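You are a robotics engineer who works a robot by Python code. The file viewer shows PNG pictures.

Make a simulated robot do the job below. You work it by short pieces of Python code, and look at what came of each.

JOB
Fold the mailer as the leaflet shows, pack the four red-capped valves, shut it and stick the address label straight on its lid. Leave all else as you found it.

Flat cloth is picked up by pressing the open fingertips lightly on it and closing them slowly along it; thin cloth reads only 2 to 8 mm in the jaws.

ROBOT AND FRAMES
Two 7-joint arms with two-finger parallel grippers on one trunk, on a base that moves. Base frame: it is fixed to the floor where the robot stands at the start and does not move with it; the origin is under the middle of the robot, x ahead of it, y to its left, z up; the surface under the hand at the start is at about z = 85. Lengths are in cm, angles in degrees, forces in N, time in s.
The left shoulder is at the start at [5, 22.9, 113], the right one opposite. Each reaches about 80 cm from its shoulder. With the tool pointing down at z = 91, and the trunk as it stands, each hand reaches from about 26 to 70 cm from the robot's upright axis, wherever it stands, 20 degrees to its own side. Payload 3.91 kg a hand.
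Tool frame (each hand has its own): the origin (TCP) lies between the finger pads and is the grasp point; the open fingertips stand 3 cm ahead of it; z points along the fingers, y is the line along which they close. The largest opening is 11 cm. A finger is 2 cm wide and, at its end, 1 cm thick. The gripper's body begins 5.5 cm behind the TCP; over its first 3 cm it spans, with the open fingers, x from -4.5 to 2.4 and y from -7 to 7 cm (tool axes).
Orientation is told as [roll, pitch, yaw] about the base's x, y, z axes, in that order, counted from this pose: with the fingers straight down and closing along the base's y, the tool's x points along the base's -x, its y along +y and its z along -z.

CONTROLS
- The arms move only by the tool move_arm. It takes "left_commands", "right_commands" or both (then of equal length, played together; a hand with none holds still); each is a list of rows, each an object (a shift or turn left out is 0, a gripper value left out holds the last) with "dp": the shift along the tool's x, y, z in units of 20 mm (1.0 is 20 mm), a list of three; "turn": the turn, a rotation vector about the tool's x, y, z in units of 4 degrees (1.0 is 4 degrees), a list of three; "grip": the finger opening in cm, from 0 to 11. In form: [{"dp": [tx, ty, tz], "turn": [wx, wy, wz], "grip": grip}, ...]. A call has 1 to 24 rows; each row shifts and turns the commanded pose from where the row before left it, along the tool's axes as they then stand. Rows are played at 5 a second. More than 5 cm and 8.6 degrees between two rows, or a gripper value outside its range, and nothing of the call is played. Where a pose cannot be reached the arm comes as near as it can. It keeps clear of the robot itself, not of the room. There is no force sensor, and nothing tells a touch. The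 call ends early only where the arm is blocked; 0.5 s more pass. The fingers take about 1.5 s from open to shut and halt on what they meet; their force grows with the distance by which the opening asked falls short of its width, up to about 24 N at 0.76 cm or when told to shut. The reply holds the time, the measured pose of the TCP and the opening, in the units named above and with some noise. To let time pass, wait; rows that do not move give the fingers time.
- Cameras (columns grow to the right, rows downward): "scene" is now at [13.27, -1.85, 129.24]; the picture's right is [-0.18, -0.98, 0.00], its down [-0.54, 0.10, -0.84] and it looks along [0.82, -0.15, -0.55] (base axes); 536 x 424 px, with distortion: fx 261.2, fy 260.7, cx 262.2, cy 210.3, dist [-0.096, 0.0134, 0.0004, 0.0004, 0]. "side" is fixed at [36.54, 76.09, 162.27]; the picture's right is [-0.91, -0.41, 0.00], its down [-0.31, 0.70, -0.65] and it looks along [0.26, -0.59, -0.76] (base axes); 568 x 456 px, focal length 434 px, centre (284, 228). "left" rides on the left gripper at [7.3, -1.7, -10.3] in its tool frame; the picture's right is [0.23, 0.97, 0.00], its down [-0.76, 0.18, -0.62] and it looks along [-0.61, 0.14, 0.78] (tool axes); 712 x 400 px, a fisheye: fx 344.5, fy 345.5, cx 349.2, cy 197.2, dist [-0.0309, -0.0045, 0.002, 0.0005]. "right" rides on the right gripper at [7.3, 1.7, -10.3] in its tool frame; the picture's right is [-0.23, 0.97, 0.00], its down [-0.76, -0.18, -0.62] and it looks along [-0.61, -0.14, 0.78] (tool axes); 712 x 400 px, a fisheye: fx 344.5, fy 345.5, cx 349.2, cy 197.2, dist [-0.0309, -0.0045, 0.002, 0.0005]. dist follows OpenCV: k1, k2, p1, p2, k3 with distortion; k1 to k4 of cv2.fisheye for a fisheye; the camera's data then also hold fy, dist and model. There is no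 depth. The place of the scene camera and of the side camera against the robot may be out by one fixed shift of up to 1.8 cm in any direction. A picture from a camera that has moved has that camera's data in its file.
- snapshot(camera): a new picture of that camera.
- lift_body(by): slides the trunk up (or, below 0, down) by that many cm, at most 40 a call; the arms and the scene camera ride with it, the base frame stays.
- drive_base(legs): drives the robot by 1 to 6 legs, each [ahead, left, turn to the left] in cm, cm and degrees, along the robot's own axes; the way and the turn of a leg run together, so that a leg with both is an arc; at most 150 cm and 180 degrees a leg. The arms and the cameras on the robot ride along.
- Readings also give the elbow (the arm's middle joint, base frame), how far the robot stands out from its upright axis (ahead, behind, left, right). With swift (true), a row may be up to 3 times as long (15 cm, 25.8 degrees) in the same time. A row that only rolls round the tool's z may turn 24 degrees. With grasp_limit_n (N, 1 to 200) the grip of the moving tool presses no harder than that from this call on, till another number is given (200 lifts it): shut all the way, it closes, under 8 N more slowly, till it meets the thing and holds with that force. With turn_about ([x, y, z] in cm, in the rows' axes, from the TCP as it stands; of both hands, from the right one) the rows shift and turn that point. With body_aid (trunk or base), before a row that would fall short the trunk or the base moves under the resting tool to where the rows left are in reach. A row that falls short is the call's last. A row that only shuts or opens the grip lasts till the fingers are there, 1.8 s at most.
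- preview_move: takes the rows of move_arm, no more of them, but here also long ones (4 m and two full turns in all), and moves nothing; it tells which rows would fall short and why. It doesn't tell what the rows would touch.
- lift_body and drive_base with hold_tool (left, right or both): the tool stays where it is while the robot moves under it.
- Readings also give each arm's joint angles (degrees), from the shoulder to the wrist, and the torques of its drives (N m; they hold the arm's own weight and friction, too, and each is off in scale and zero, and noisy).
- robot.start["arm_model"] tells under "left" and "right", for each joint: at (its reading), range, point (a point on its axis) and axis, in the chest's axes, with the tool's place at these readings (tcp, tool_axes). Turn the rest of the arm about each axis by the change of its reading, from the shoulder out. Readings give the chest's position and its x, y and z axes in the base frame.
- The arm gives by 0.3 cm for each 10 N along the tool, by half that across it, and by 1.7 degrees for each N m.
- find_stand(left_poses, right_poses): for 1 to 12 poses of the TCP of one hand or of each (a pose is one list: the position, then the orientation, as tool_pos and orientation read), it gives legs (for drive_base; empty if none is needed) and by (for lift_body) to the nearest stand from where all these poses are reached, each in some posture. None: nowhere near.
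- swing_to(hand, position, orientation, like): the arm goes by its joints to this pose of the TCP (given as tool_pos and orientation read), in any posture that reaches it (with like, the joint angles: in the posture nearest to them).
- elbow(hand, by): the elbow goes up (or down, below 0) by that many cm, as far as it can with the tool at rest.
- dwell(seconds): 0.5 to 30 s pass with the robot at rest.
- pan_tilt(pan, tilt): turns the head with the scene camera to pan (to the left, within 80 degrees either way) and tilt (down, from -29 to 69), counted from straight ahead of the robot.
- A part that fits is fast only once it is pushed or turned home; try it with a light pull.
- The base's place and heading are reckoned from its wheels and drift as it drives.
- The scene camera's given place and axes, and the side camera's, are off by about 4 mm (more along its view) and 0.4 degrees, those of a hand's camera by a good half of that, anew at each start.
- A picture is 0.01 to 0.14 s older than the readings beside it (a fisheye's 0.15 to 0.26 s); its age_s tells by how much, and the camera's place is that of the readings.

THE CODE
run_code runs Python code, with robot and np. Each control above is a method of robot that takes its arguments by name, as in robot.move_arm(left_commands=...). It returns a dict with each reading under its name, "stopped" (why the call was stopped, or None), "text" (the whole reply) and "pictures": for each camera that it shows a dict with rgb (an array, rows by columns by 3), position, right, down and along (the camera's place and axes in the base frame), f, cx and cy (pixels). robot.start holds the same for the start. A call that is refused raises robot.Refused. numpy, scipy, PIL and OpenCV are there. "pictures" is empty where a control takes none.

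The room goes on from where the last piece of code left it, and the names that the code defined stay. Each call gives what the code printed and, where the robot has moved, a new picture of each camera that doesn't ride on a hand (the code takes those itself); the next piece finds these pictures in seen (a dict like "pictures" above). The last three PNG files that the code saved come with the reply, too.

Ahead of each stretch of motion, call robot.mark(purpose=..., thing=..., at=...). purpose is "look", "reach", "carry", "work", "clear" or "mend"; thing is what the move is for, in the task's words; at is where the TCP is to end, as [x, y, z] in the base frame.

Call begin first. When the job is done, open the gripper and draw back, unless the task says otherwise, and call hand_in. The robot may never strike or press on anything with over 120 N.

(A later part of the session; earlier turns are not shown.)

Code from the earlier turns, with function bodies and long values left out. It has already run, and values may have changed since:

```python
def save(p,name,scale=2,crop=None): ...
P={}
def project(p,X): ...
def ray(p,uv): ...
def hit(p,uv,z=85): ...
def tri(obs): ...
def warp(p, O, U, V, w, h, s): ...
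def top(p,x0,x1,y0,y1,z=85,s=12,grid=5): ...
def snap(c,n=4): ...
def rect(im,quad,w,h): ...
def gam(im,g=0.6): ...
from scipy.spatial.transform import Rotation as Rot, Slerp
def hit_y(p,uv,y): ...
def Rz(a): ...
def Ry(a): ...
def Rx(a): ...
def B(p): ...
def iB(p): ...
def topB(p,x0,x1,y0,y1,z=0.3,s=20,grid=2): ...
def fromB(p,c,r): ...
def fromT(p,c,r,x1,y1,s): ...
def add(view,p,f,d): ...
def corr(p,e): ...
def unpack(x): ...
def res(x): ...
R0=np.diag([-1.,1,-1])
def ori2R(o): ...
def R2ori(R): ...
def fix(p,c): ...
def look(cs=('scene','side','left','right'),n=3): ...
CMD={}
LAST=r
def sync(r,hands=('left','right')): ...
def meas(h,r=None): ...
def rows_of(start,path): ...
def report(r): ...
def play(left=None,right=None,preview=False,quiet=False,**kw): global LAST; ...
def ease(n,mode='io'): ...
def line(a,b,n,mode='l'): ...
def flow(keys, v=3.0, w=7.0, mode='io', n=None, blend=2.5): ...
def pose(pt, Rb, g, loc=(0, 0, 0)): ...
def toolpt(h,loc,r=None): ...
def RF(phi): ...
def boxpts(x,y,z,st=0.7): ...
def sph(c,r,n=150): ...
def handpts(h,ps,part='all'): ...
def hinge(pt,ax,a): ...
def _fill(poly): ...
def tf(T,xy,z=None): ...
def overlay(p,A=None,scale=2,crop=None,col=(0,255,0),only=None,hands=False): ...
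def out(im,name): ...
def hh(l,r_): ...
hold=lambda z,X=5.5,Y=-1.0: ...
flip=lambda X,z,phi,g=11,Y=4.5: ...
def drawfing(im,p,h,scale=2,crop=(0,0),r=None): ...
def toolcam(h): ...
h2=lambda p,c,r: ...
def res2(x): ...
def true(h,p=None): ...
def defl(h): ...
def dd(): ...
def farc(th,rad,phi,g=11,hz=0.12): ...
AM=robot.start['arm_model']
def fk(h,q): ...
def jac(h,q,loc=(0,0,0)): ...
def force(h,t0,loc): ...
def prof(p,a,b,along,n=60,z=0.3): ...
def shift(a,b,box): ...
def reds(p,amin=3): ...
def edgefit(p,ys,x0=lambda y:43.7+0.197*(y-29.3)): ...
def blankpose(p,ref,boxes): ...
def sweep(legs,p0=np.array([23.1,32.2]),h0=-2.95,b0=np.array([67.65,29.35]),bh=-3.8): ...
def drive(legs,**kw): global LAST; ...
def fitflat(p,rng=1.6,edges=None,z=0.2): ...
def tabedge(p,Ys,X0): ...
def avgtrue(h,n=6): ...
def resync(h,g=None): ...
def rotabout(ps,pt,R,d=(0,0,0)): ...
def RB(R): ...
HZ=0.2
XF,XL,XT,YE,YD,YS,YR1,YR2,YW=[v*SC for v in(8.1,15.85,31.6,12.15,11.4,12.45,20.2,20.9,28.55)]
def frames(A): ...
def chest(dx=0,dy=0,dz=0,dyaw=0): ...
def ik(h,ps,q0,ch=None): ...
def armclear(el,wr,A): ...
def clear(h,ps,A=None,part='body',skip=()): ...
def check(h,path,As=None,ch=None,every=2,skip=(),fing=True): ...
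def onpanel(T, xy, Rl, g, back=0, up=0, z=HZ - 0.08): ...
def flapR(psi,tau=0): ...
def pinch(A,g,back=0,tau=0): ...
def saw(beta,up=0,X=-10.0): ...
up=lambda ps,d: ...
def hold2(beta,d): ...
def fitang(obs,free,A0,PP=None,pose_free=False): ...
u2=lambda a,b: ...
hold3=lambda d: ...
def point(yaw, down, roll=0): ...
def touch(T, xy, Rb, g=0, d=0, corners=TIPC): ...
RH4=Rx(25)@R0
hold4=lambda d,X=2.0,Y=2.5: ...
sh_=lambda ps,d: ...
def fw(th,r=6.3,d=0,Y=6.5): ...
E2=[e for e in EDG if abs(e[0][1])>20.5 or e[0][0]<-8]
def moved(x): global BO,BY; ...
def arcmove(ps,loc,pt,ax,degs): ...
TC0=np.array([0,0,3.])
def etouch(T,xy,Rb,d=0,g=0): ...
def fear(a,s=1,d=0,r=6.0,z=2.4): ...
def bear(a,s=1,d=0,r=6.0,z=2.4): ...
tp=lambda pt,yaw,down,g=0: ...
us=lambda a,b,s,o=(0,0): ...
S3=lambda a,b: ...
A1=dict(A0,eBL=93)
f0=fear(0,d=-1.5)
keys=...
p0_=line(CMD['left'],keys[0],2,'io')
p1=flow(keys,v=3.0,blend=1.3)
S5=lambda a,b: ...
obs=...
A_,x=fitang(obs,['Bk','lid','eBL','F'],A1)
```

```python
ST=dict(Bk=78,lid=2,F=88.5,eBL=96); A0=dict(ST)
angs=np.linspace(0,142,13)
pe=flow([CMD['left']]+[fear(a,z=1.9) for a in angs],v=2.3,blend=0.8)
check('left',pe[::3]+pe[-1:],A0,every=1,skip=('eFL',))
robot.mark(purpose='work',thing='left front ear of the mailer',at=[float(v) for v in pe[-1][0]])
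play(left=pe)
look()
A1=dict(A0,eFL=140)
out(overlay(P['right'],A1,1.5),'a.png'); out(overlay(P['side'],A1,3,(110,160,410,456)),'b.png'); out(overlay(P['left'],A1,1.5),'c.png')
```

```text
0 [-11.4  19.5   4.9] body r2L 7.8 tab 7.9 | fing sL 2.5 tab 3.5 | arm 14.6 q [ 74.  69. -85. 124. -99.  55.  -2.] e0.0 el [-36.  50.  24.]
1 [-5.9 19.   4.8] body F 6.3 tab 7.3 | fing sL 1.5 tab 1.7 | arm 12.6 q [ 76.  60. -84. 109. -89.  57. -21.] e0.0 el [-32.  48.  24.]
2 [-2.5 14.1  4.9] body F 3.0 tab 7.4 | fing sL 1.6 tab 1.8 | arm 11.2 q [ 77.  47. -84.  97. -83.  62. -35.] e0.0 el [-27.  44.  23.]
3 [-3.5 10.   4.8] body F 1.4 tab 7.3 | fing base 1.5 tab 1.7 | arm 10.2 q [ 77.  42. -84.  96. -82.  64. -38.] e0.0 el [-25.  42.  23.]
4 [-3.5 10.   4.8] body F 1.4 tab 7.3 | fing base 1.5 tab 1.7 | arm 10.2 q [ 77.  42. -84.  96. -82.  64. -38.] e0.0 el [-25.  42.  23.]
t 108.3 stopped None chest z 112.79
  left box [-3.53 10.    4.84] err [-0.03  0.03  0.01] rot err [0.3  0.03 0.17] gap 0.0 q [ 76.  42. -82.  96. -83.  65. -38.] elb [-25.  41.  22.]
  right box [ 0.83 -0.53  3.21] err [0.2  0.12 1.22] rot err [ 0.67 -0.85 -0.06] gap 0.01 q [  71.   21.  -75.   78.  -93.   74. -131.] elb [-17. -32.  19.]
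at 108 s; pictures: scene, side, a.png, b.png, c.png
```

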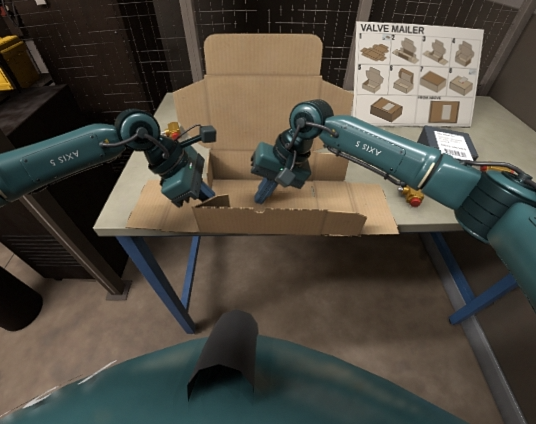

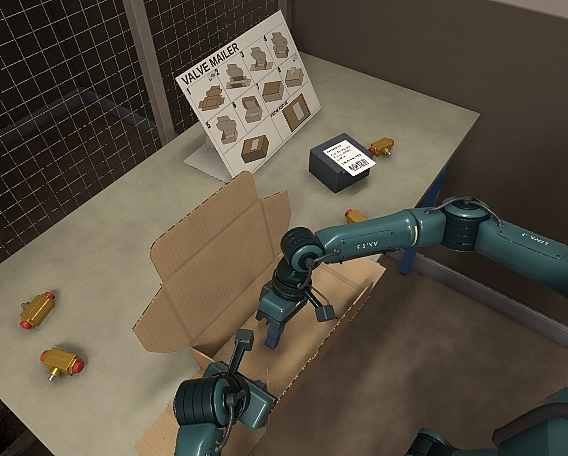

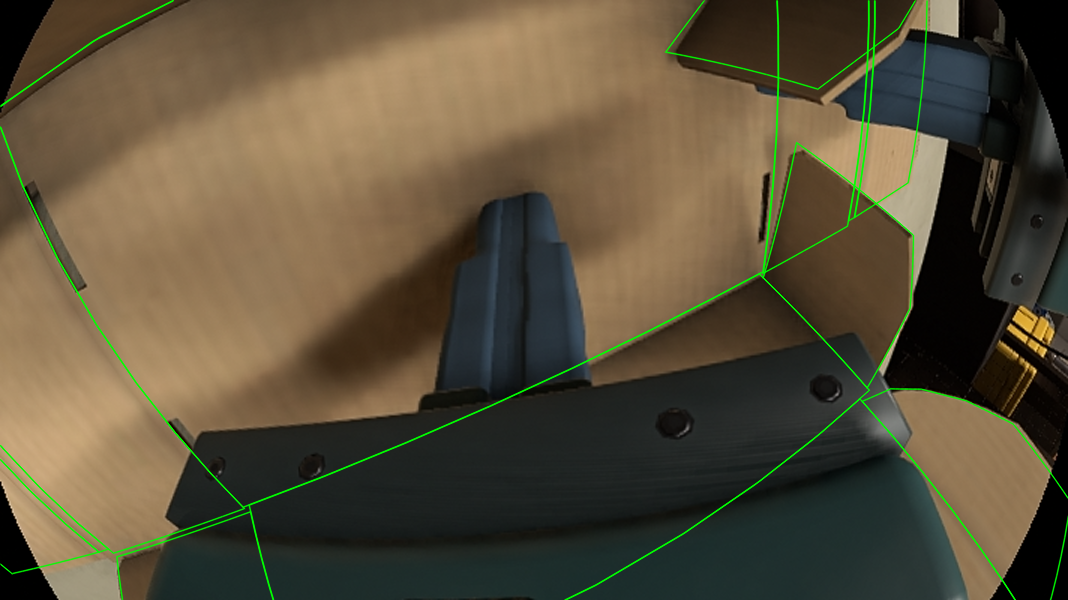

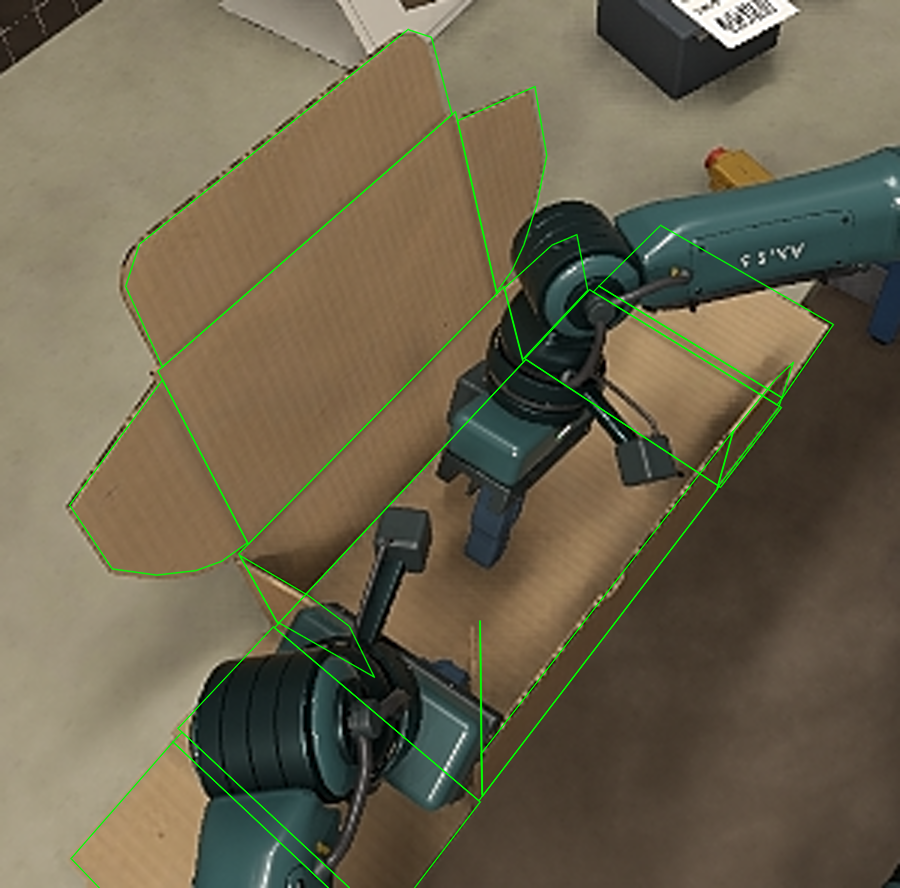

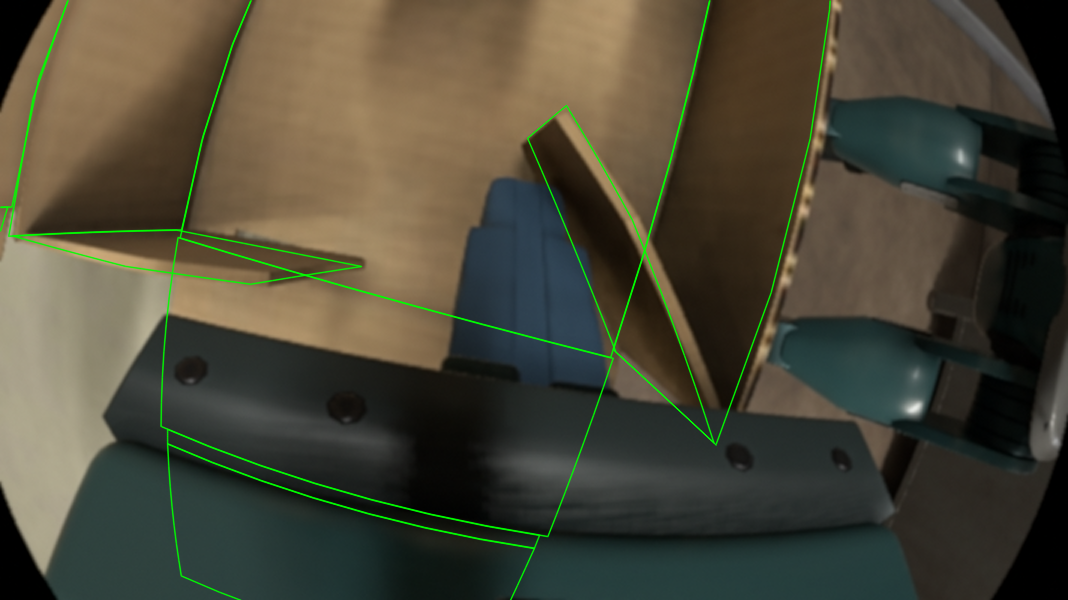

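```python
print(AM['right']['range']); print(AM['left']['range'])
ST=dict(Bk=78,lid=2,F=86,eBL=96,eFL=95); A0=dict(ST)
def wingR(s,pitch,lean,fam=0):
    # pitch: degrees under the level, forward; lean: outward
    R=Ry(-(90-pitch))@(R0 if fam==0 else Rz(180)@R0)
    return Rx(-s*lean)@R
def fingpts(g,sg):
    y=sg*(g/2)
    a=boxpts((-1,1),sorted((y,y+sg*1)),(0.5,3),.1); b=boxpts((-1,1),sorted((y,y+sg*1.6)),(-5.5,.5),.2)
    return np.vstack([a,b])
def wpose(s,sa,r1,r2,Xt,pitch,lean,g,rho=5.3,d=0,fam=0):
    n_='L' if s>0 else 'R'; T=frames({'s'+n_:sa,'r1'+n_:r1,'r2'+n_:r2})['r2'+n_]; Rb=wingR(s,pitch,lean,fam)
    sg=-s*np.sign(Rb[1,1]); c=np.array([0,sg*(g/2+.5),3.])
    Q=(fingpts(g,sg)-c)@Rb.T@T[:3,:3]+[Xt,s*(YR2+rho),0]
    m=(Q[:,0]>-7.72)&(abs(Q[:,1])<YW)&(abs(Q[:,1])>YR2)
    off=Q[m,2].max()
    return pose(tf(T,[[Xt,s*(YR2+rho),d-off]])[0],Rb,g,c)
WK=[(0,0,0,-6.9,50,0,7,5.0),(15,6.5,5.8,-6.7,50,0,7,4.4),(30,13,12,-6.5,51,2,7,4.0),(43,19,17,-6,55,5,7,4.2),(55,19,17,-4,65,9,7,4.8),(70,20,18,-2,77,10,7,5.2),(90,20,18,-1,86,10,7,5.3),(90,35,30,-1,90,10,7,5.4),(90,50,40,-1,90,10,7,5.5)]
angs=np.linspace(0,142,6)
for fam in (0,1):
    print('fam',fam)
    path=[bear(0,-1,d=-1.7),bear(143,-1),fear(0,-1),fear(142,-1)]+[wpose(-1,*k,fam=fam) for k in WK]
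    AR=dict(A0,eBR=96,eFR=95)
    As=[A0,dict(A0,eBR=140),dict(A0,eBR=96),dict(AR,eFR=140)]+[dict(AR,sR=k[0],r1R=k[1],r2R=k[2]) for k in WK]
    # interpolate for ik continuity
    q=LAST['right_joint angles']; prev=CMD['right']
    for ps,A in zip(path,As):
        for m in line(prev,ps,8,'l'): q,e,el,wr=ik('right',m,q)
        prev=ps
        print(iB(ps[0]).round(1),clear('right',ps,A,'body'),'|',clear('right',ps,A,'fing'),q.round(0),'e%.1f'%e,el.round(0))
```

```text
[[-66.0, 170.0], [-23.0, 147.0], [-147.0, 147.0], [2.0, 144.0], [-164.0, 164.0], [-115.0, 115.0], [-172.0, 172.0]]
[[-66.0, 170.0], [-23.0, 147.0], [-147.0, 147.0], [2.0, 144.0], [-164.0, 164.0], [-115.0, 115.0], [-172.0, 172.0]]
fam 0
[ 11.2 -20.4   4.1] dR 1.6 tab 4.8 | eBR 0.4 tab 1.2 [ 68.  34. -62.  50. -71.  74. -74.] e0.0 [-20. -39.  19.]
[ 3.1 -9.4  5.8] F 2.1 tab 7.4 | eBR 0.2 tab 2.8 [  69.   42.  -75.  101. -116.   57.   18.] e0.0 [-22. -43.  20.]
[-10.8 -19.5   5.1] eFR 4.9 tab 9.1 | eFR 0.2 tab 4.5 [  66.   70.  -76.  128. -105.   58.    6.] e0.0 [-33. -52.  23.]
[ -3.6 -10.    5.5] F 2.0 tab 8.0 | eFR 0.2 tab 2.4 [ 71.  44. -76. 101. -88.  67. -31.] e0.0 [-22. -44.  21.]
[ -8.8 -30.1  -0.2] r2R 6.1 tab 7.9 | r2R 0.3 tab 1.3 [  70.   78. -100.  131. -155.   57. -101.] e0.0 [-37. -54.  25.]
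[ -8.6 -30.2   4. ] r2R 4.7 tab 11.0 | r2R 0.4 tab 2.5 [  75.   80.  -96.  135. -146.   61. -106.] e0.0 [-37. -54.  26.]
[ -8.4 -28.5   8.5] r2R 4.3 tab 14.4 | r2R 0.4 tab 6.1 [  81.   79.  -92.  137. -134.   66. -109.] e0.0 [-37. -54.  27.]
[ -7.7 -25.3  12.1] r2R 4.7 tab 16.9 | r2R 0.2 tab 8.9 [  87.   73.  -87.  135. -121.   72. -109.] e0.0 [-33. -53.  27.]
[ -5.3 -22.5  14.2] r2R 4.6 tab 17.9 | r2R 0.2 tab 10.4 [  91.   64.  -84.  123. -104.   76. -115.] e0.0 [-29. -51.  28.]
[ -2.7 -18.8  15.6] r2R 5.9 tab 19.4 | r2R 0.2 tab 11.7 [  93.   51.  -83.  107.  -91.   83. -120.] e0.0 [-24. -46.  29.]
[ -1.2 -14.   15.5] r2R 7.1 tab 19.7 | r2R 0.3 tab 11.7 [  93.   39.  -83.   95.  -85.   88. -121.] e0.0 [-20. -41.  30.]
[ -1.  -11.9  13.5] dR 8.0 tab 17.8 | r2R 0.2 tab 9.7 [  91.   35.  -84.   90.  -83.   88. -122.] e0.0 [-19. -39.  29.]
[ -1. -11.  11.] dR 7.5 tab 15.4 | r2R 0.3 tab 7.3 [  89.   34.  -86.   90.  -85.   86. -121.] e0.0 [-18. -39.  28.]
fam 1
[ 11.2 -20.4   4.1] dR 1.6 tab 4.8 | eBR 0.4 tab 1.2 [ 68.  34. -62.  50. -71.  74. -74.] e0.0 [-20. -39.  19.]
[ 3.1 -9.4  5.8] F 2.1 tab 7.4 | eBR 0.2 tab 2.8 [  69.   42.  -75.  101. -116.   57.   18.] e0.0 [-22. -43.  20.]
[-10.8 -19.5   5.1] eFR 4.9 tab 9.1 | eFR 0.2 tab 4.5 [  66.   70.  -76.  128. -105.   58.    6.] e0.0 [-33. -52.  23.]
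[ -3.6 -10.    5.5] F 2.0 tab 8.0 | eFR 0.2 tab 2.4 [ 71.  44. -76. 101. -88.  67. -31.] e0.0 [-22. -44.  21.]
[ -8.8 -30.1  -0.2] r2R 6.1 tab 7.9 | r2R 0.3 tab 1.3 [  48.   77.  -76.  131. -154.   59.   74.] e0.0 [-38. -54.  22.]
[ -8.6 -30.2   4. ] r2R 4.7 tab 11.0 | r2R 0.4 tab 2.5 [  53.   80.  -72.  135. -146.   63.   70.] e0.0 [-38. -54.  24.]
[ -8.4 -28.5   8.5] r2R 4.3 tab 14.4 | r2R 0.4 tab 6.1 [  59.   78.  -68.  137. -135.   69.   67.] e0.0 [-37. -54.  24.]
[ -7.7 -25.3  12.1] r2R 4.7 tab 16.8 | r2R 0.2 tab 8.9 [  66.   71.  -64.  135. -123.   78.   67.] e0.0 [-33. -53.  24.]
[ -5.3 -22.5  14.2] r2R 4.6 tab 17.7 | r2R 0.2 tab 10.4 [  72.   61.  -62.  123. -109.   85.   62.] e0.0 [-29. -50.  23.]
[ -2.7 -18.8  15.6] r2R 5.5 tab 19.2 | r2R 0.2 tab 11.7 [ 77.  48. -62. 107. -99.  94.  59.] e0.0 [-23. -45.  24.]
[ -1.2 -14.   15.5] dR 5.5 tab 19.6 | r2R 0.3 tab 11.7 [ 80.  36. -64.  95. -95.  99.  59.] e0.0 [-19. -40.  24.]
[ -1.  -11.9  13.5] dR 2.9 tab 17.8 | r2R 0.2 tab 9.7 [ 79.  32. -66.  90. -94.  99.  58.] e0.0 [-18. -38.  23.]
[ -1. -11.  11.] dR 2.1 tab 15.4 | r2R 0.3 tab 7.3 [ 77.  31. -67.  90. -96.  97.  58.] e0.0 [-18. -38.  22.]
at 108 s; pictures: none, as the robot has not moved
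```

```python
RH4L=Rx(-25)@R0
holdL=lambda d,X=0.9,Y=0.0: pose([X,Y,HZ+d],RH4L,0,(0,1,3))
print(iB(holdL(0)[0]),iB(hold4(0,.9,0)[0]))
def bear(a,s=1,d=0,r=6.0,z=2.4,Bk=None):
    yaw=-s*np.interp(a,[0,30,137],[82,78,48]); k='eBL' if s>0 else 'eBR'
    return etouch(frames({**A0,k:a,'Bk':Bk or A0['Bk']})[k],(XF+z,s*(YE+r)),point(yaw,np.interp(a,[0,137],[45,54])),d)
Rm=lambda a,b,t:Slerp([0,1],Rot.from_matrix([a,b]))(t).as_matrix()
Lk=[CMD['left'],fear(120,z=2.0),fear(100,z=2.3),fear(86,z=3.5,d=-.5),pose([-2,14.6,9],Rm(point(-75,60),RH4L,.15),0,TC0),pose([-1,11.5,11.3],Rm(point(-75,60),RH4L,.45),0,TC0),pose([0.4,5,9],Rm(point(-75,60),RH4L,.85),0,TC0),holdL(3,Y=0.3),holdL(0.6)]
b0=bear(0,-1,d=-1.7,z=2.6)
Rk=[CMD['right'],hold4(2.5,.9,-0.5),pose([1,-8,5],Rm(RH4,point(78,46),.25),0,TC0),pose([2.5,-17,5],Rm(RH4,point(78,46),.7),0,TC0),tp([6,-23.4,4.8],78,46),tp([11.6,-22.6,3.3],82,45),b0]
pL=flow(Lk,v=2.8,w=7.5,blend=1.2); pR=flow(Rk,v=2.8,w=7.5,blend=1.3)
print(len(pL),len(pR))
check('left',pL,A0,every=2); check('right',pR,A0,every=2)
print([hh(a,pR[min(i,len(pR)-1)]) for i,a in enumerate(pL)])
```

```text
[0.9  0.36 3.34] [ 0.9  -0.36  3.34]
23 24
0 [-3.3 10.5  4.9] body F 1.7 tab 7.4 | fing eFL 0.2 tab 1.8 | arm 11.6 q [ 76.  42. -82.  96. -83.  65. -38.] e0.0 el [-25.  42.  22.]
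2 [-2.6 13.   5.4] body F 3.0 tab 7.9 | fing eFL 0.2 tab 2.3 | arm 12.6 q [ 76.  46. -82.  96. -83.  64. -36.] e0.0 el [-26.  43.  23.]
4 [-2.9 15.9  7.7] body F 6.2 tab 10.1 | fing eFL 1.6 tab 4.5 | arm 14.7 q [ 78.  51. -80.  99. -82.  65. -35.] e0.0 el [-28.  45.  24.]
6 [-2.3 15.9 11.5] body dL 8.1 tab 13.5 | fing eFL 2.4 tab 8.3 | arm 14.9 q [ 81.  49. -78.  96. -78.  71. -50.] e0.0 el [-27.  45.  25.]
8 [-1.8 14.6 12.7] body dL 6.5 tab 14.2 | fing eFL 2.7 tab 9.5 | arm 14.1 q [ 82.  46. -77.  94. -77.  74. -63.] e0.0 el [-26.  43.  25.]
10 [-1.2 13.1 13.8] body dL 5.7 tab 15.0 | fing eFL 3.4 tab 10.5 | arm 13.6 q [ 83.  43. -76.  91. -77.  76. -76.] e0.0 el [-25.  42.  25.]
12 [-0.7 11.  13.2] body dL 5.2 tab 14.5 | fing eFL 3.2 tab 9.9 | arm 12.1 q [ 83.  38. -76.  89. -78.  77. -89.] e0.0 el [-23.  40.  25.]
14 [-0.2  8.7 12.5] body lid 5.1 tab 13.9 | fing eBL 3.8 tab 9.2 | arm 10.8 q [  83.   34.  -76.   86.  -79.   78. -102.] e0.0 el [-22.  38.  25.]
16 [ 0.4  6.3 11.6] body lid 5.3 tab 13.4 | fing eBL 4.8 tab 8.3 | arm 9.4 q [  82.   30.  -77.   83.  -81.   78. -115.] e0.0 el [-21.  36.  25.]
18 [0.7 2.7 8.3] body eBL 2.3 tab 10.5 | fing base 4.9 tab 5.1 | arm 7.8 q [  80.   24.  -79.   79.  -84.   75. -124.] e0.0 el [-19.  33.  23.]
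20 [0.9 0.6 5.6] body eBL 2.9 tab 8.1 | fing base 2.3 tab 2.5 | arm 7.1 q [  78.   20.  -81.   76.  -86.   73. -129.] e0.0 el [-19.  31.  22.]
22 [0.9 0.4 3.9] body eBL 2.5 tab 6.4 | fing base 0.7 tab 0.8 | arm 6.8 q [  77.   19.  -81.   75.  -87.   71. -130.] e0.0 el [-19.  31.  21.]
0 [ 0.7 -0.7  2.6] body F 3.2 tab 5.1 | fing base 0.2 tab -0.5 | arm 6.2 q [  71.   21.  -75.   77.  -93.   74. -130.] e0.0 el [-17. -32.  19.]
2 [ 0.8 -0.9  5.1] body Bk 4.2 tab 7.5 | fing base 1.8 tab 1.9 | arm 6.9 q [  73.   22.  -74.   79.  -93.   75. -125.] e0.0 el [-17. -33.  20.]
4 [ 1.  -4.2  6.5] body lid 4.3 tab 8.3 | fing base 3.1 tab 3.3 | arm 6.9 q [  73.   27.  -72.   82.  -90.   76. -118.] e0.0 el [-18. -36.  20.]
6 [ 1.1 -9.   7.5] body lid 3.1 tab 8.5 | fing base 4.0 tab 4.2 | arm 6.8 q [  71.   35.  -69.   85.  -85.   77. -110.] e0.0 el [-20. -39.  20.]
8 [  1.4 -12.2   7.5] body dR 2.0 tab 8.0 | fing base 4.0 tab 4.2 | arm 7.2 q [  69.   40.  -67.   85.  -82.   76. -101.] e0.0 el [-21. -42.  20.]
10 [  1.8 -15.1   7.4] body dR 1.8 tab 7.5 | fing sR 4.0 tab 4.2 | arm 8.8 q [ 67.  44. -65.  84. -78.  74. -92.] e0.0 el [-23. -43.  20.]
12 [  2.2 -18.    7.3] body dR 3.9 tab 7.3 | fing sR 4.0 tab 4.2 | arm 11.3 q [ 66.  48. -64.  84. -75.  73. -84.] e0.0 el [-24. -45.  19.]
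14 [  3.4 -21.    7.2] body dR 4.7 tab 7.4 | fing sR 3.9 tab 4.1 | arm 13.8 q [ 65.  50. -62.  81. -72.  72. -76.] e0.0 el [-25. -46.  20.]
16 [  4.9 -24.1   7. ] body dR 6.9 tab 7.6 | fing eBR 3.3 tab 4.1 | arm 16.4 q [ 64.  52. -62.  76. -69.  71. -68.] e0.0 el [-26. -47.  20.]
18 [  8.4 -25.1   6.2] body dR 6.3 tab 7.0 | fing eBR 2.2 tab 3.4 | arm 16.2 q [ 66.  45. -62.  62. -68.  74. -70.] e0.0 el [-23. -44.  19.]
20 [ 11.3 -23.5   5.1] body dR 4.7 tab 5.8 | fing eBR 1.8 tab 2.3 | arm 14.1 q [ 69.  36. -62.  48. -69.  77. -77.] e0.0 el [-20. -40.  19.]
22 [ 11.3 -21.    4.4] body dR 2.2 tab 5.1 | fing eBR 0.5 tab 1.6 | arm 11.6 q [ 68.  35. -63.  50. -69.  74. -75.] e0.0 el [-20. -40.  19.]
23 [ 11.3 -20.4   4.3] body dR 1.7 tab 5.0 | fing eBR 0.4 tab 1.4 | arm 11.0 q [ 68.  34. -63.  50. -70.  74. -74.] e0.0 el [-20. -39.  19.]
[np.float64(7.2), np.float64(7.8), np.float64(8.9), np.float64(11.5), np.float64(14.9), np.float64(17.6), np.float64(19.9), np.float64(20.4), np.float64(20.8), np.float64(21.5), np.float64(22.5), np.float64(23.2), np.float64(24.0), np.float64(24.5), np.float64(25.0), np.float64(25.5), np.float64(25.8), np.float64(25.2), np.float64(23.6), np.float64(22.4), np.float64(20.9), np.float64(19.3), np.float64(18.3)]
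at 108 s; pictures: none, as the robot has not moved
```

```python
pL2=flow(Lk[:-1]+[holdL(0.3)],v=2.8,w=7.8,blend=1.2,mode='i')
pL2+=line(pL2[-1],holdL(-1.3),4,'o')
pR2=flow(Rk,n=len(pL2),v=2.8,w=7.5,blend=1.3)
print(len(pL2))
r=play(left=pL2,right=pR2,preview=True)
robot.mark(purpose='reach',thing='right back ear of the mailer (left hand holds the base)',at=[float(v) for v in b0[0]])
play(left=pL2,right=pR2)
look()
out(overlay(P['right'],A0,1.5),'a.png'); out(overlay(P['side'],A0,3,(110,160,410,456)),'b.png'); out(overlay(P['left'],A0,1.5),'c.png')
```

```text
27
every row is in reach
t 115.7 stopped None chest z 112.89
  left box [0.85 0.54 3.24] err [-0.05  0.18  1.2 ] rot err [-0.2  -0.5   0.17] gap 0.0 q [  76.   20.  -82.   76.  -88.   69. -130.] elb [-19.  31.  21.]
  right box [ 11.2  -20.54   4.3 ] err [-0.09 -0.15  0.04] rot err [-0.01 -0.07 -0.2 ] gap 0.01 q [ 68.  35. -62.  51. -70.  74. -74.] elb [-20. -40.  19.]
at 116 s; pictures: scene, side, a.png, b.png, c.png
```

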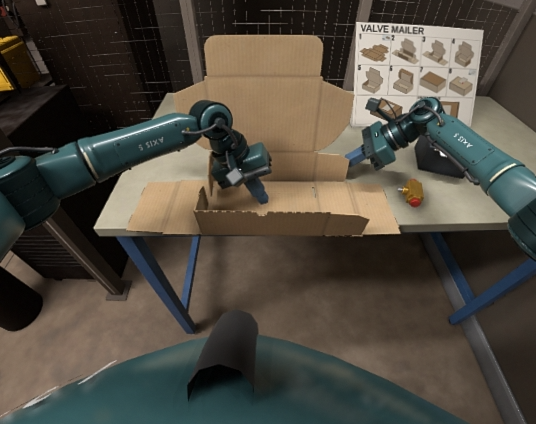

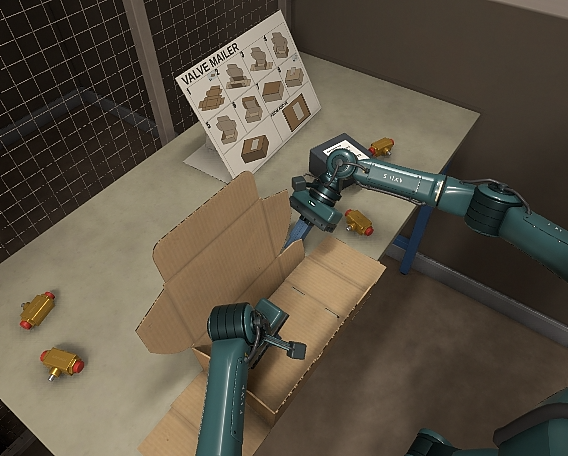

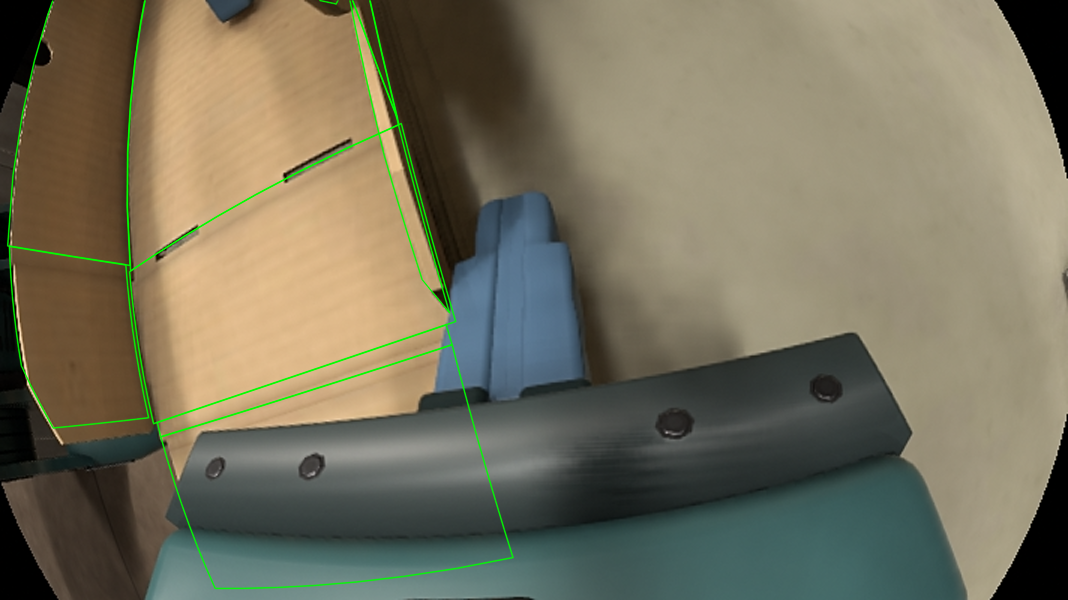

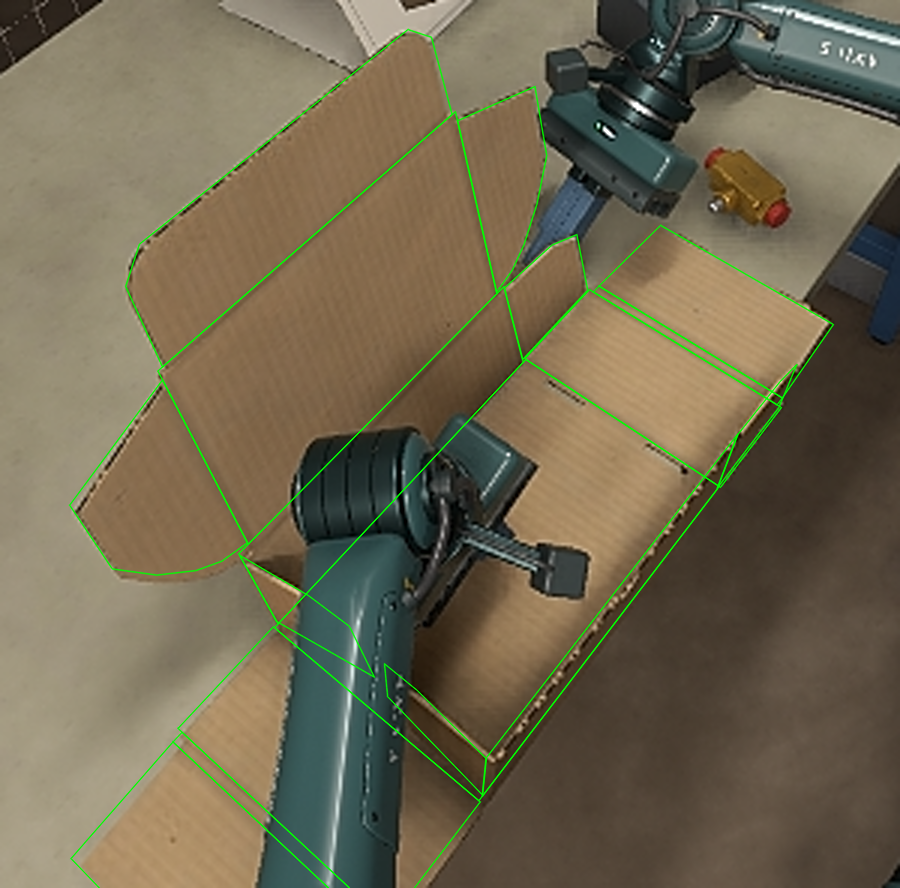

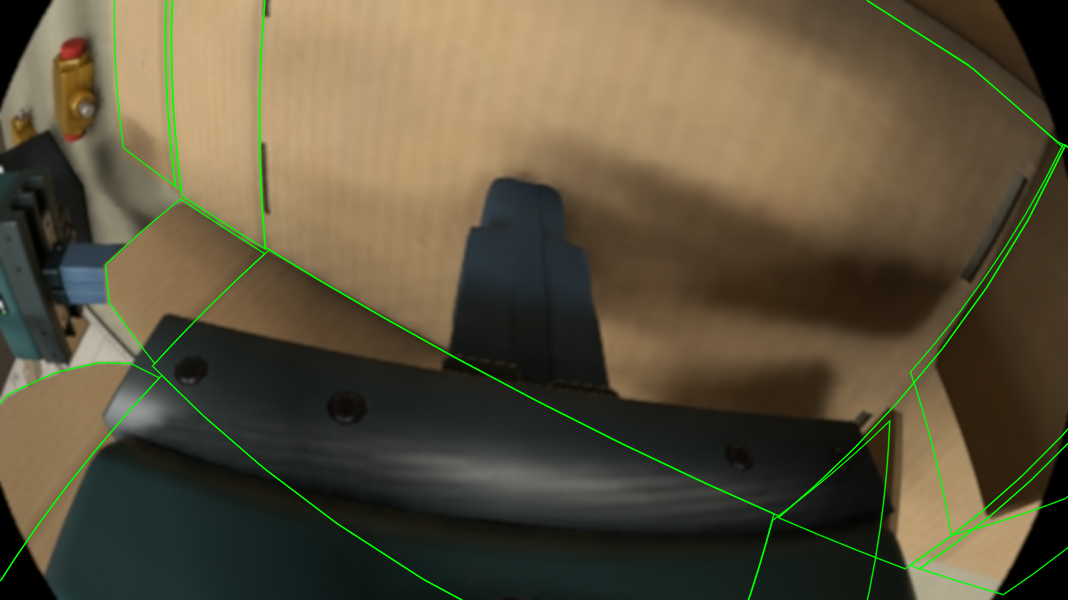

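```python
print(E2)
for c in ('side','scene','left','right'):
    try: print(c,fitflat(P[c],1.0,E2))
    except Exception as e: print(c,e)
save(P['scene'],'a.png',4,(120,130,410,250))
```

```text
[((-7.936349999999999, 21.129899999999996), (-7.633049999999999, 28.86405), (-1, 0)), ((7.936349999999999, 21.129899999999996), (7.633049999999999, 28.86405), (1, 0)), ((-2.5275, 28.86405), (2.5275, 28.86405), (0, 1)), ((-15.973799999999999, 1.5164999999999997), (-15.973799999999999, 12.131999999999998), (-1, 0)), ((-14.153999999999998, 20.118899999999996), (-8.6946, 20.118899999999996), (0, 1)), ((-7.936349999999999, -21.129899999999996), (-7.633049999999999, -28.86405), (-1, 0)), ((7.936349999999999, -21.129899999999996), (7.633049999999999, -28.86405), (1, 0)), ((-2.5275, -28.86405), (2.5275, -28.86405), (0, -1)), ((-15.973799999999999, -1.5164999999999997), (-15.973799999999999, -12.131999999999998), (-1, 0)), ((-14.153999999999998, -20.118899999999996), (-8.6946, -20.118899999999996), (0, -1))]
side (array([-0.19,  0.07,  0.96]), 15, np.float64(0.009104865273454887))
scene (array([ 1.84, -0.33, -3.44]), 16, np.float64(0.09138948412347135))
left (array([ 0.11, -0.41,  0.9 ]), 10, np.float64(0.021085965097086157))
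right (array([0., 0., 0.]), 0, np.float64(nan))
at 116 s; pictures: a.png
```

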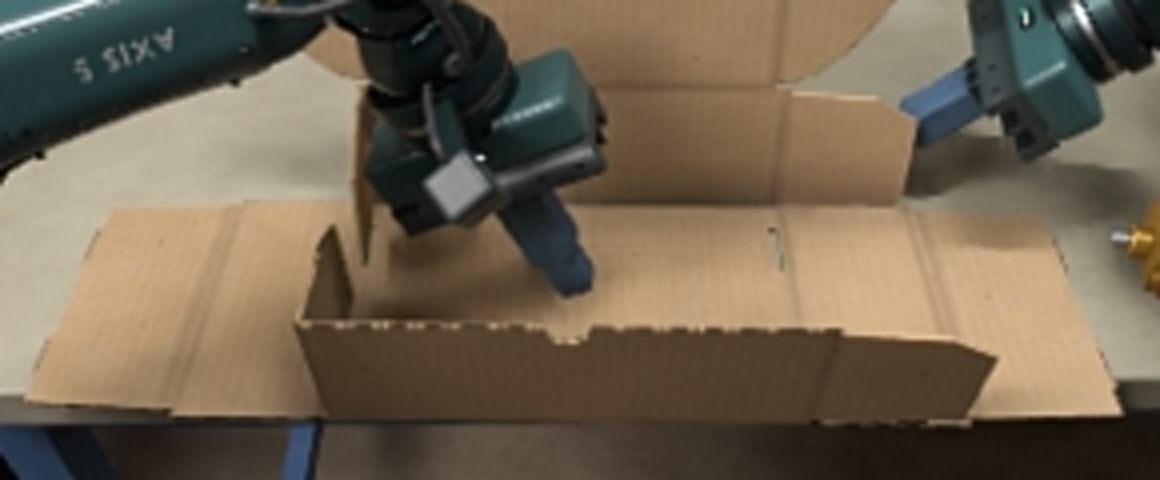

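```python
moved([-0.15,0,0.7])
ST.update(F=85.5,eFL=91,eBL=94); A0=dict(ST)
angs=np.linspace(0,142,13); bk=lambda a:np.interp(a,[10,110],[78,87])
pe=flow([CMD['right']]+[bear(a,-1,z=2.6,Bk=bk(a)) for a in angs],v=2.2,blend=0.8)
check('right',pe[::3]+pe[-1:],A0,every=1,skip=('eBR',))
print(hh(CMD['left'],pe[-1]),[iB(x[0]+x[1]@TC0).round(1) for x in pe])
robot.mark(purpose='work',thing='right back ear of the mailer',at=[float(v) for v in pe[-1][0]])
play(right=pe)
look()
A1=dict(A0,eBR=140,Bk=85)
out(overlay(P['right'],A1,1.5),'a.png'); out(overlay(P['side'],A1,3,(110,160,410,456)),'b.png'); out(overlay(P['left'],A1,1.5),'c.png')
```

```text
box [52.69 41.85 85.  ] -13.47417954813623 inside 6.187839590565827
0 [ 10.5 -20.5   4.4] body dR 1.7 tab 5.1 | fing sR 2.0 tab 1.6 | arm 11.2 q [ 67.  36. -62.  54. -70.  74. -73.] e0.0 el [-21. -40.  19.]
1 [  5.4 -19.7   5.4] body dR 3.1 tab 6.5 | fing sR 2.3 tab 2.5 | arm 12.4 q [ 64.  48. -64.  80. -75.  64. -53.] e0.0 el [-25. -45.  19.]
2 [  1.6 -15.3   5.6] body eFR 1.6 tab 7.0 | fing sR 2.5 tab 2.7 | arm 11.6 q [ 65.  52. -70. 100. -94.  54. -18.] e0.0 el [-26. -46.  20.]
3 [  2.2 -10.1   5.5] body F 1.5 tab 7.2 | fing base 2.3 tab 2.5 | arm 9.4 q [  68.   43.  -74.  102. -111.   58.   10.] e0.0 el [-23. -43.  19.]
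4 [ 2.6 -9.6  5.5] body F 1.8 tab 7.3 | fing base 2.3 tab 2.4 | arm 9.3 q [  68.   42.  -74.  101. -113.   58.   12.] e0.0 el [-22. -42.  19.]
4.4 [array([ 10.9, -18.4,   2.3]), array([  9.5, -18.4,   2.6]), array([  7.6, -18.3,   2.9]), array([  5.9, -17.8,   3.2]), array([  4.4, -16.8,   3.3]), array([  3.2, -15.4,   3.4]), array([  2.5, -13.7,   3.3]), array([  2.3, -11.8,   3.2]), array([  2.7, -10. ,   3.1]), array([ 3.4, -8.8,  3.1]), array([ 3.7, -8.3,  3. ])]
t 118.3 stopped None chest z 112.95
  left box [1.01 0.53 3.24] err [-0.05  0.18  1.2 ] rot err [-0.21 -0.5   0.17] gap 0.0 q [  76.   20.  -82.   76.  -88.   69. -130.] elb [-19.  31.  21.]
  right box [ 2.43 -9.62  5.89] err [-0.13 -0.05  0.43] rot err [-0.   -0.   -0.23] gap 0.01 q [  69.   42.  -75.  101. -112.   58.   13.] elb [-22. -42.  20.]
at 118 s; pictures: scene, side, a.png, b.png, c.png
```

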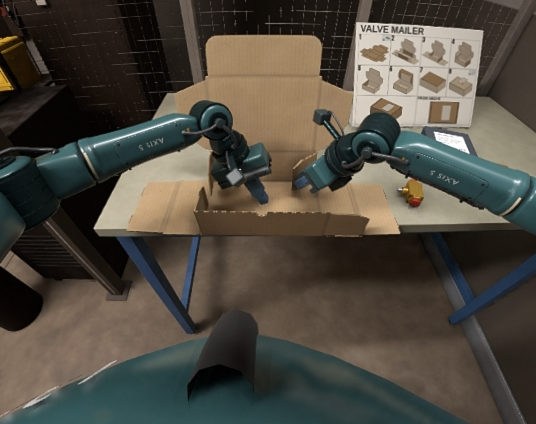

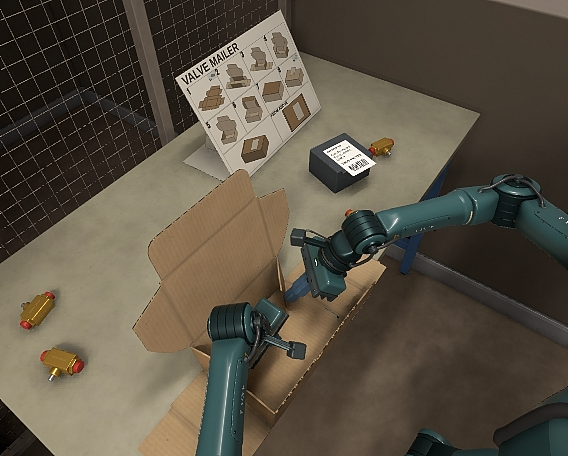

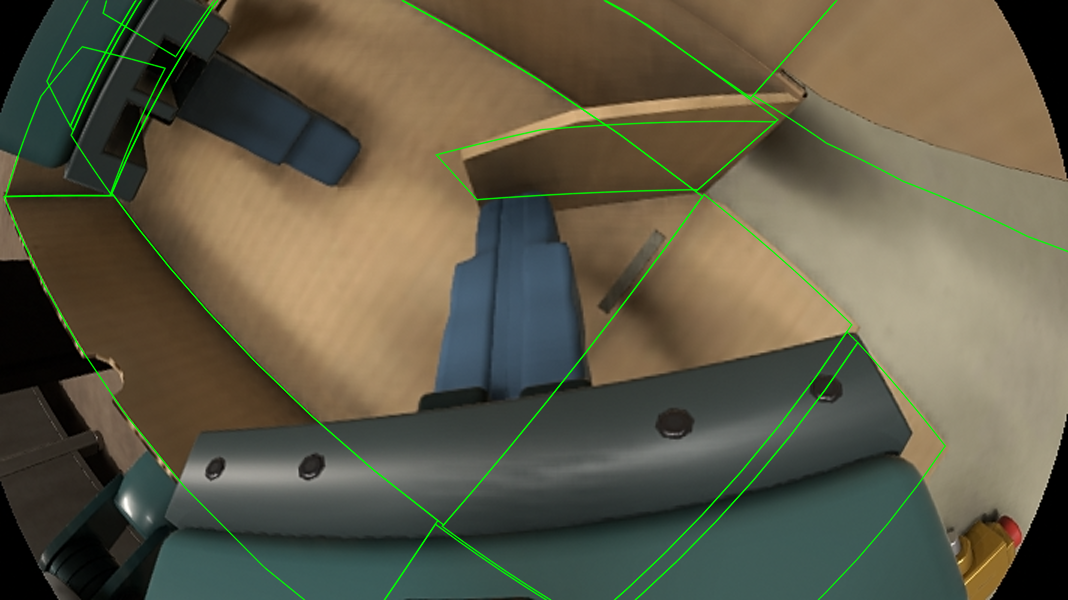

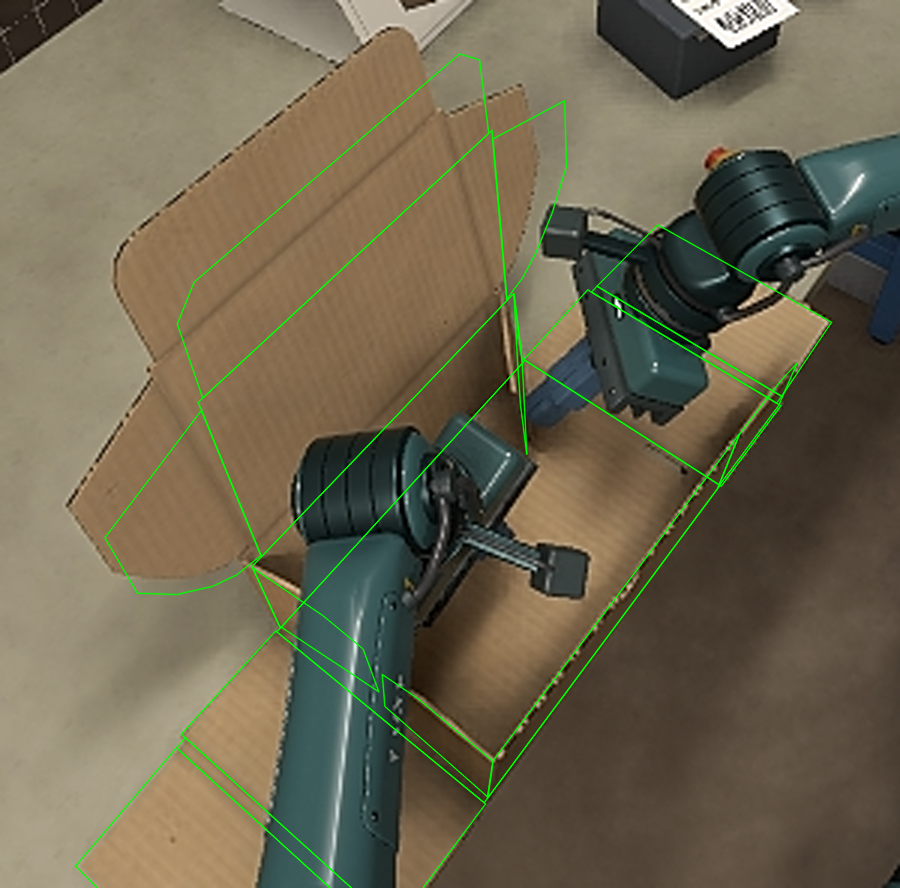

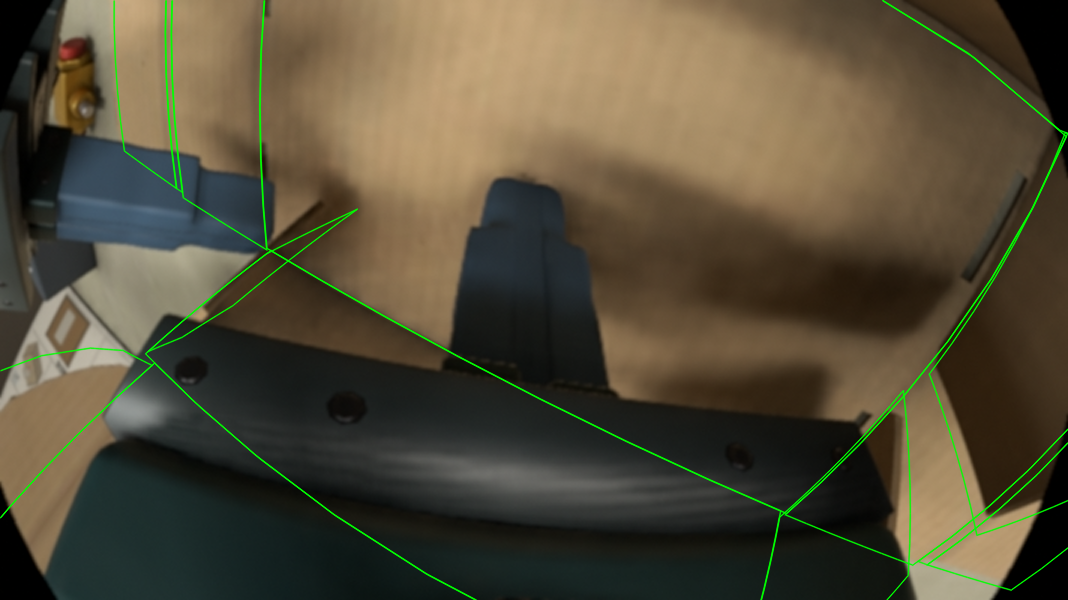

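```python
dd()
obs=[('right','eBR',(14.255,-20.119),us(463,155,1.5)),('right','eBR',(15.47,-17.49),us(580,113,1.5)),('right','eBR',(15.87,-12.28),us(797,93,1.5)),('left','eBR',(8.49,-20.119),us(321,203,1.5)),('left','eBR',(14.255,-20.119),us(205,315,1.5)),
('side','dL',(28.91,18.5),S3(67,506)),('side','dR',(28.91,-18.5),S3(520,86)),('side','lid',(31.95,11.52),S3(152,370))]
A_,x=fitang(obs,['Bk','lid','eBR'],A1)
print(clear('right',true('right'),A_,'body'))
save(P['side'],'b.png',6,(260,215,400,335)); save(P['scene'],'a.png',6,(270,120,420,240))
```

```text
left defl [-0.15  0.24  1.05] [-0.35 -0.39  0.27] tq [5.54, 0.24, -0.54, 0.1, -0.72, 0.17, -0.01]
right defl [-0.1  -0.09  0.26] [-0.26 -0.04 -0.17] tq [13.43, 0.73, 6.11, 2.13, -0.24, -0.56, -0.09]
{'Bk': 76.0, 'lid': 2.7, 'eBR': 131.8} res [-3.   0.1 -0.7 -0.9 -0.8 -3.7  0.7 -4.2 -4.2  0.4 -0.6  0.   1.7 -0.5 -0.3  0.2]
F 1.8 tab 7.5
at 118 s; pictures: b.png, a.png
```

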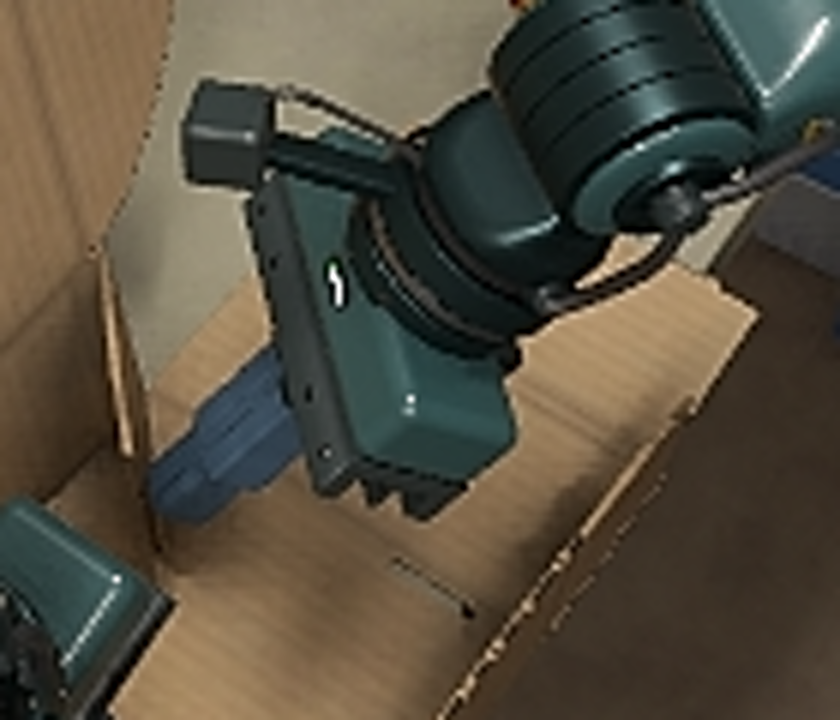

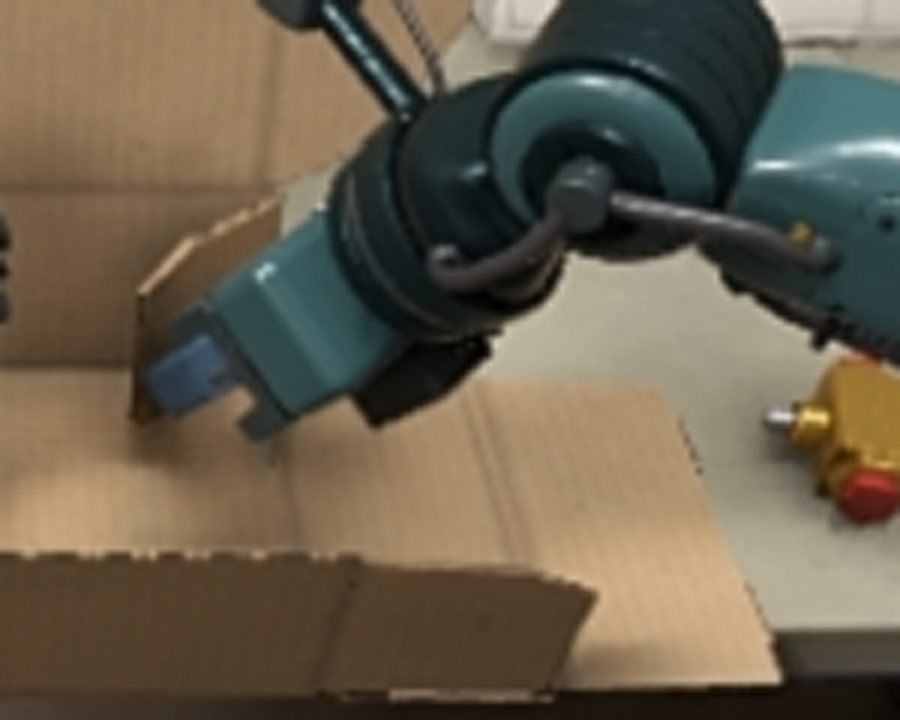

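```python
ST.update(Bk=76.5,lid=2.5); A0=dict(ST); A1=dict(A0,eBR=94)
k0=arcmove(CMD['right'],TC0,[8.9,-YE,3],[0,0,-1],[7])[0]; k0=up(k0,0.3)
print(iB(CMD['right'][0]+CMD['right'][1]@TC0),iB(k0[0]+k0[1]@TC0),hh(CMD['left'],k0))
f0=fear(0,-1,d=-1.5,z=1.9)
keys=[k0,bear(120,-1,z=2.0),bear(100,-1,z=2.0),bear(85,-1,d=-0.6,z=2.0),tp([-1,-18,4],62,54),tp([-5.5,-22.8,4.4],60,57),tp([-10.9,-22.8,3.6],56,59),f0]
p0_=line(CMD['right'],k0,2,'io'); p1=flow(keys,v=3.0,blend=1.3)
check('right',p1,A1,every=2)
```

```text
[ 3.74 -8.26  3.04] [ 4.26 -7.66  3.34] 3.9
0 [ 2.8 -9.8  5.8] body F 2.1 tab 7.6 | fing eBR 0.2 tab 2.8 | arm 9.7 q [  69.   42.  -75.  100. -110.   58.    9.] e0.0 el [-23. -42.  20.]
2 [  1.8 -13.8   5.9] body eFR 1.7 tab 7.4 | fing eBR 0.1 tab 2.9 | arm 11.1 q [ 67.  49. -73. 100. -98.  54. -10.] e0.0 el [-25. -45.  20.]
4 [ -0.1 -18.2   6.2] body eFR 2.4 tab 7.8 | fing sR 3.0 tab 3.2 | arm 13.3 q [ 66.  57. -71. 102. -90.  56. -21.] e0.0 el [-28. -48.  21.]
6 [ -4.2 -22.    6.7] body eFR 5.7 tab 8.7 | fing eFR 3.2 tab 3.6 | arm 15.6 q [ 65.  66. -71. 111. -89.  57. -20.] e0.0 el [-32. -51.  23.]
8 [ -8.8 -24.2   6.6] body eFR 7.8 tab 9.2 | fing eFR 1.4 tab 4.3 | arm 17.3 q [ 64.  75. -71. 121. -91.  56. -14.] e0.0 el [-36. -53.  24.]
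10 [-12.  -21.9   5.3] body eFR 6.6 tab 9.9 | fing eFR 1.4 tab 5.7 | arm 16.1 q [  62.   76.  -73.  129. -101.   56.   -1.] e0.0 el [-36. -53.  24.]
12 [-12.2 -19.5   4.5] body eFR 4.8 tab 9.4 | fing eFR 1.7 tab 5.3 | arm 14.4 q [  62.   71.  -74.  130. -107.   57.    5.] e0.0 el [-35. -52.  23.]
at 118 s; pictures: none, as the robot has not moved
```

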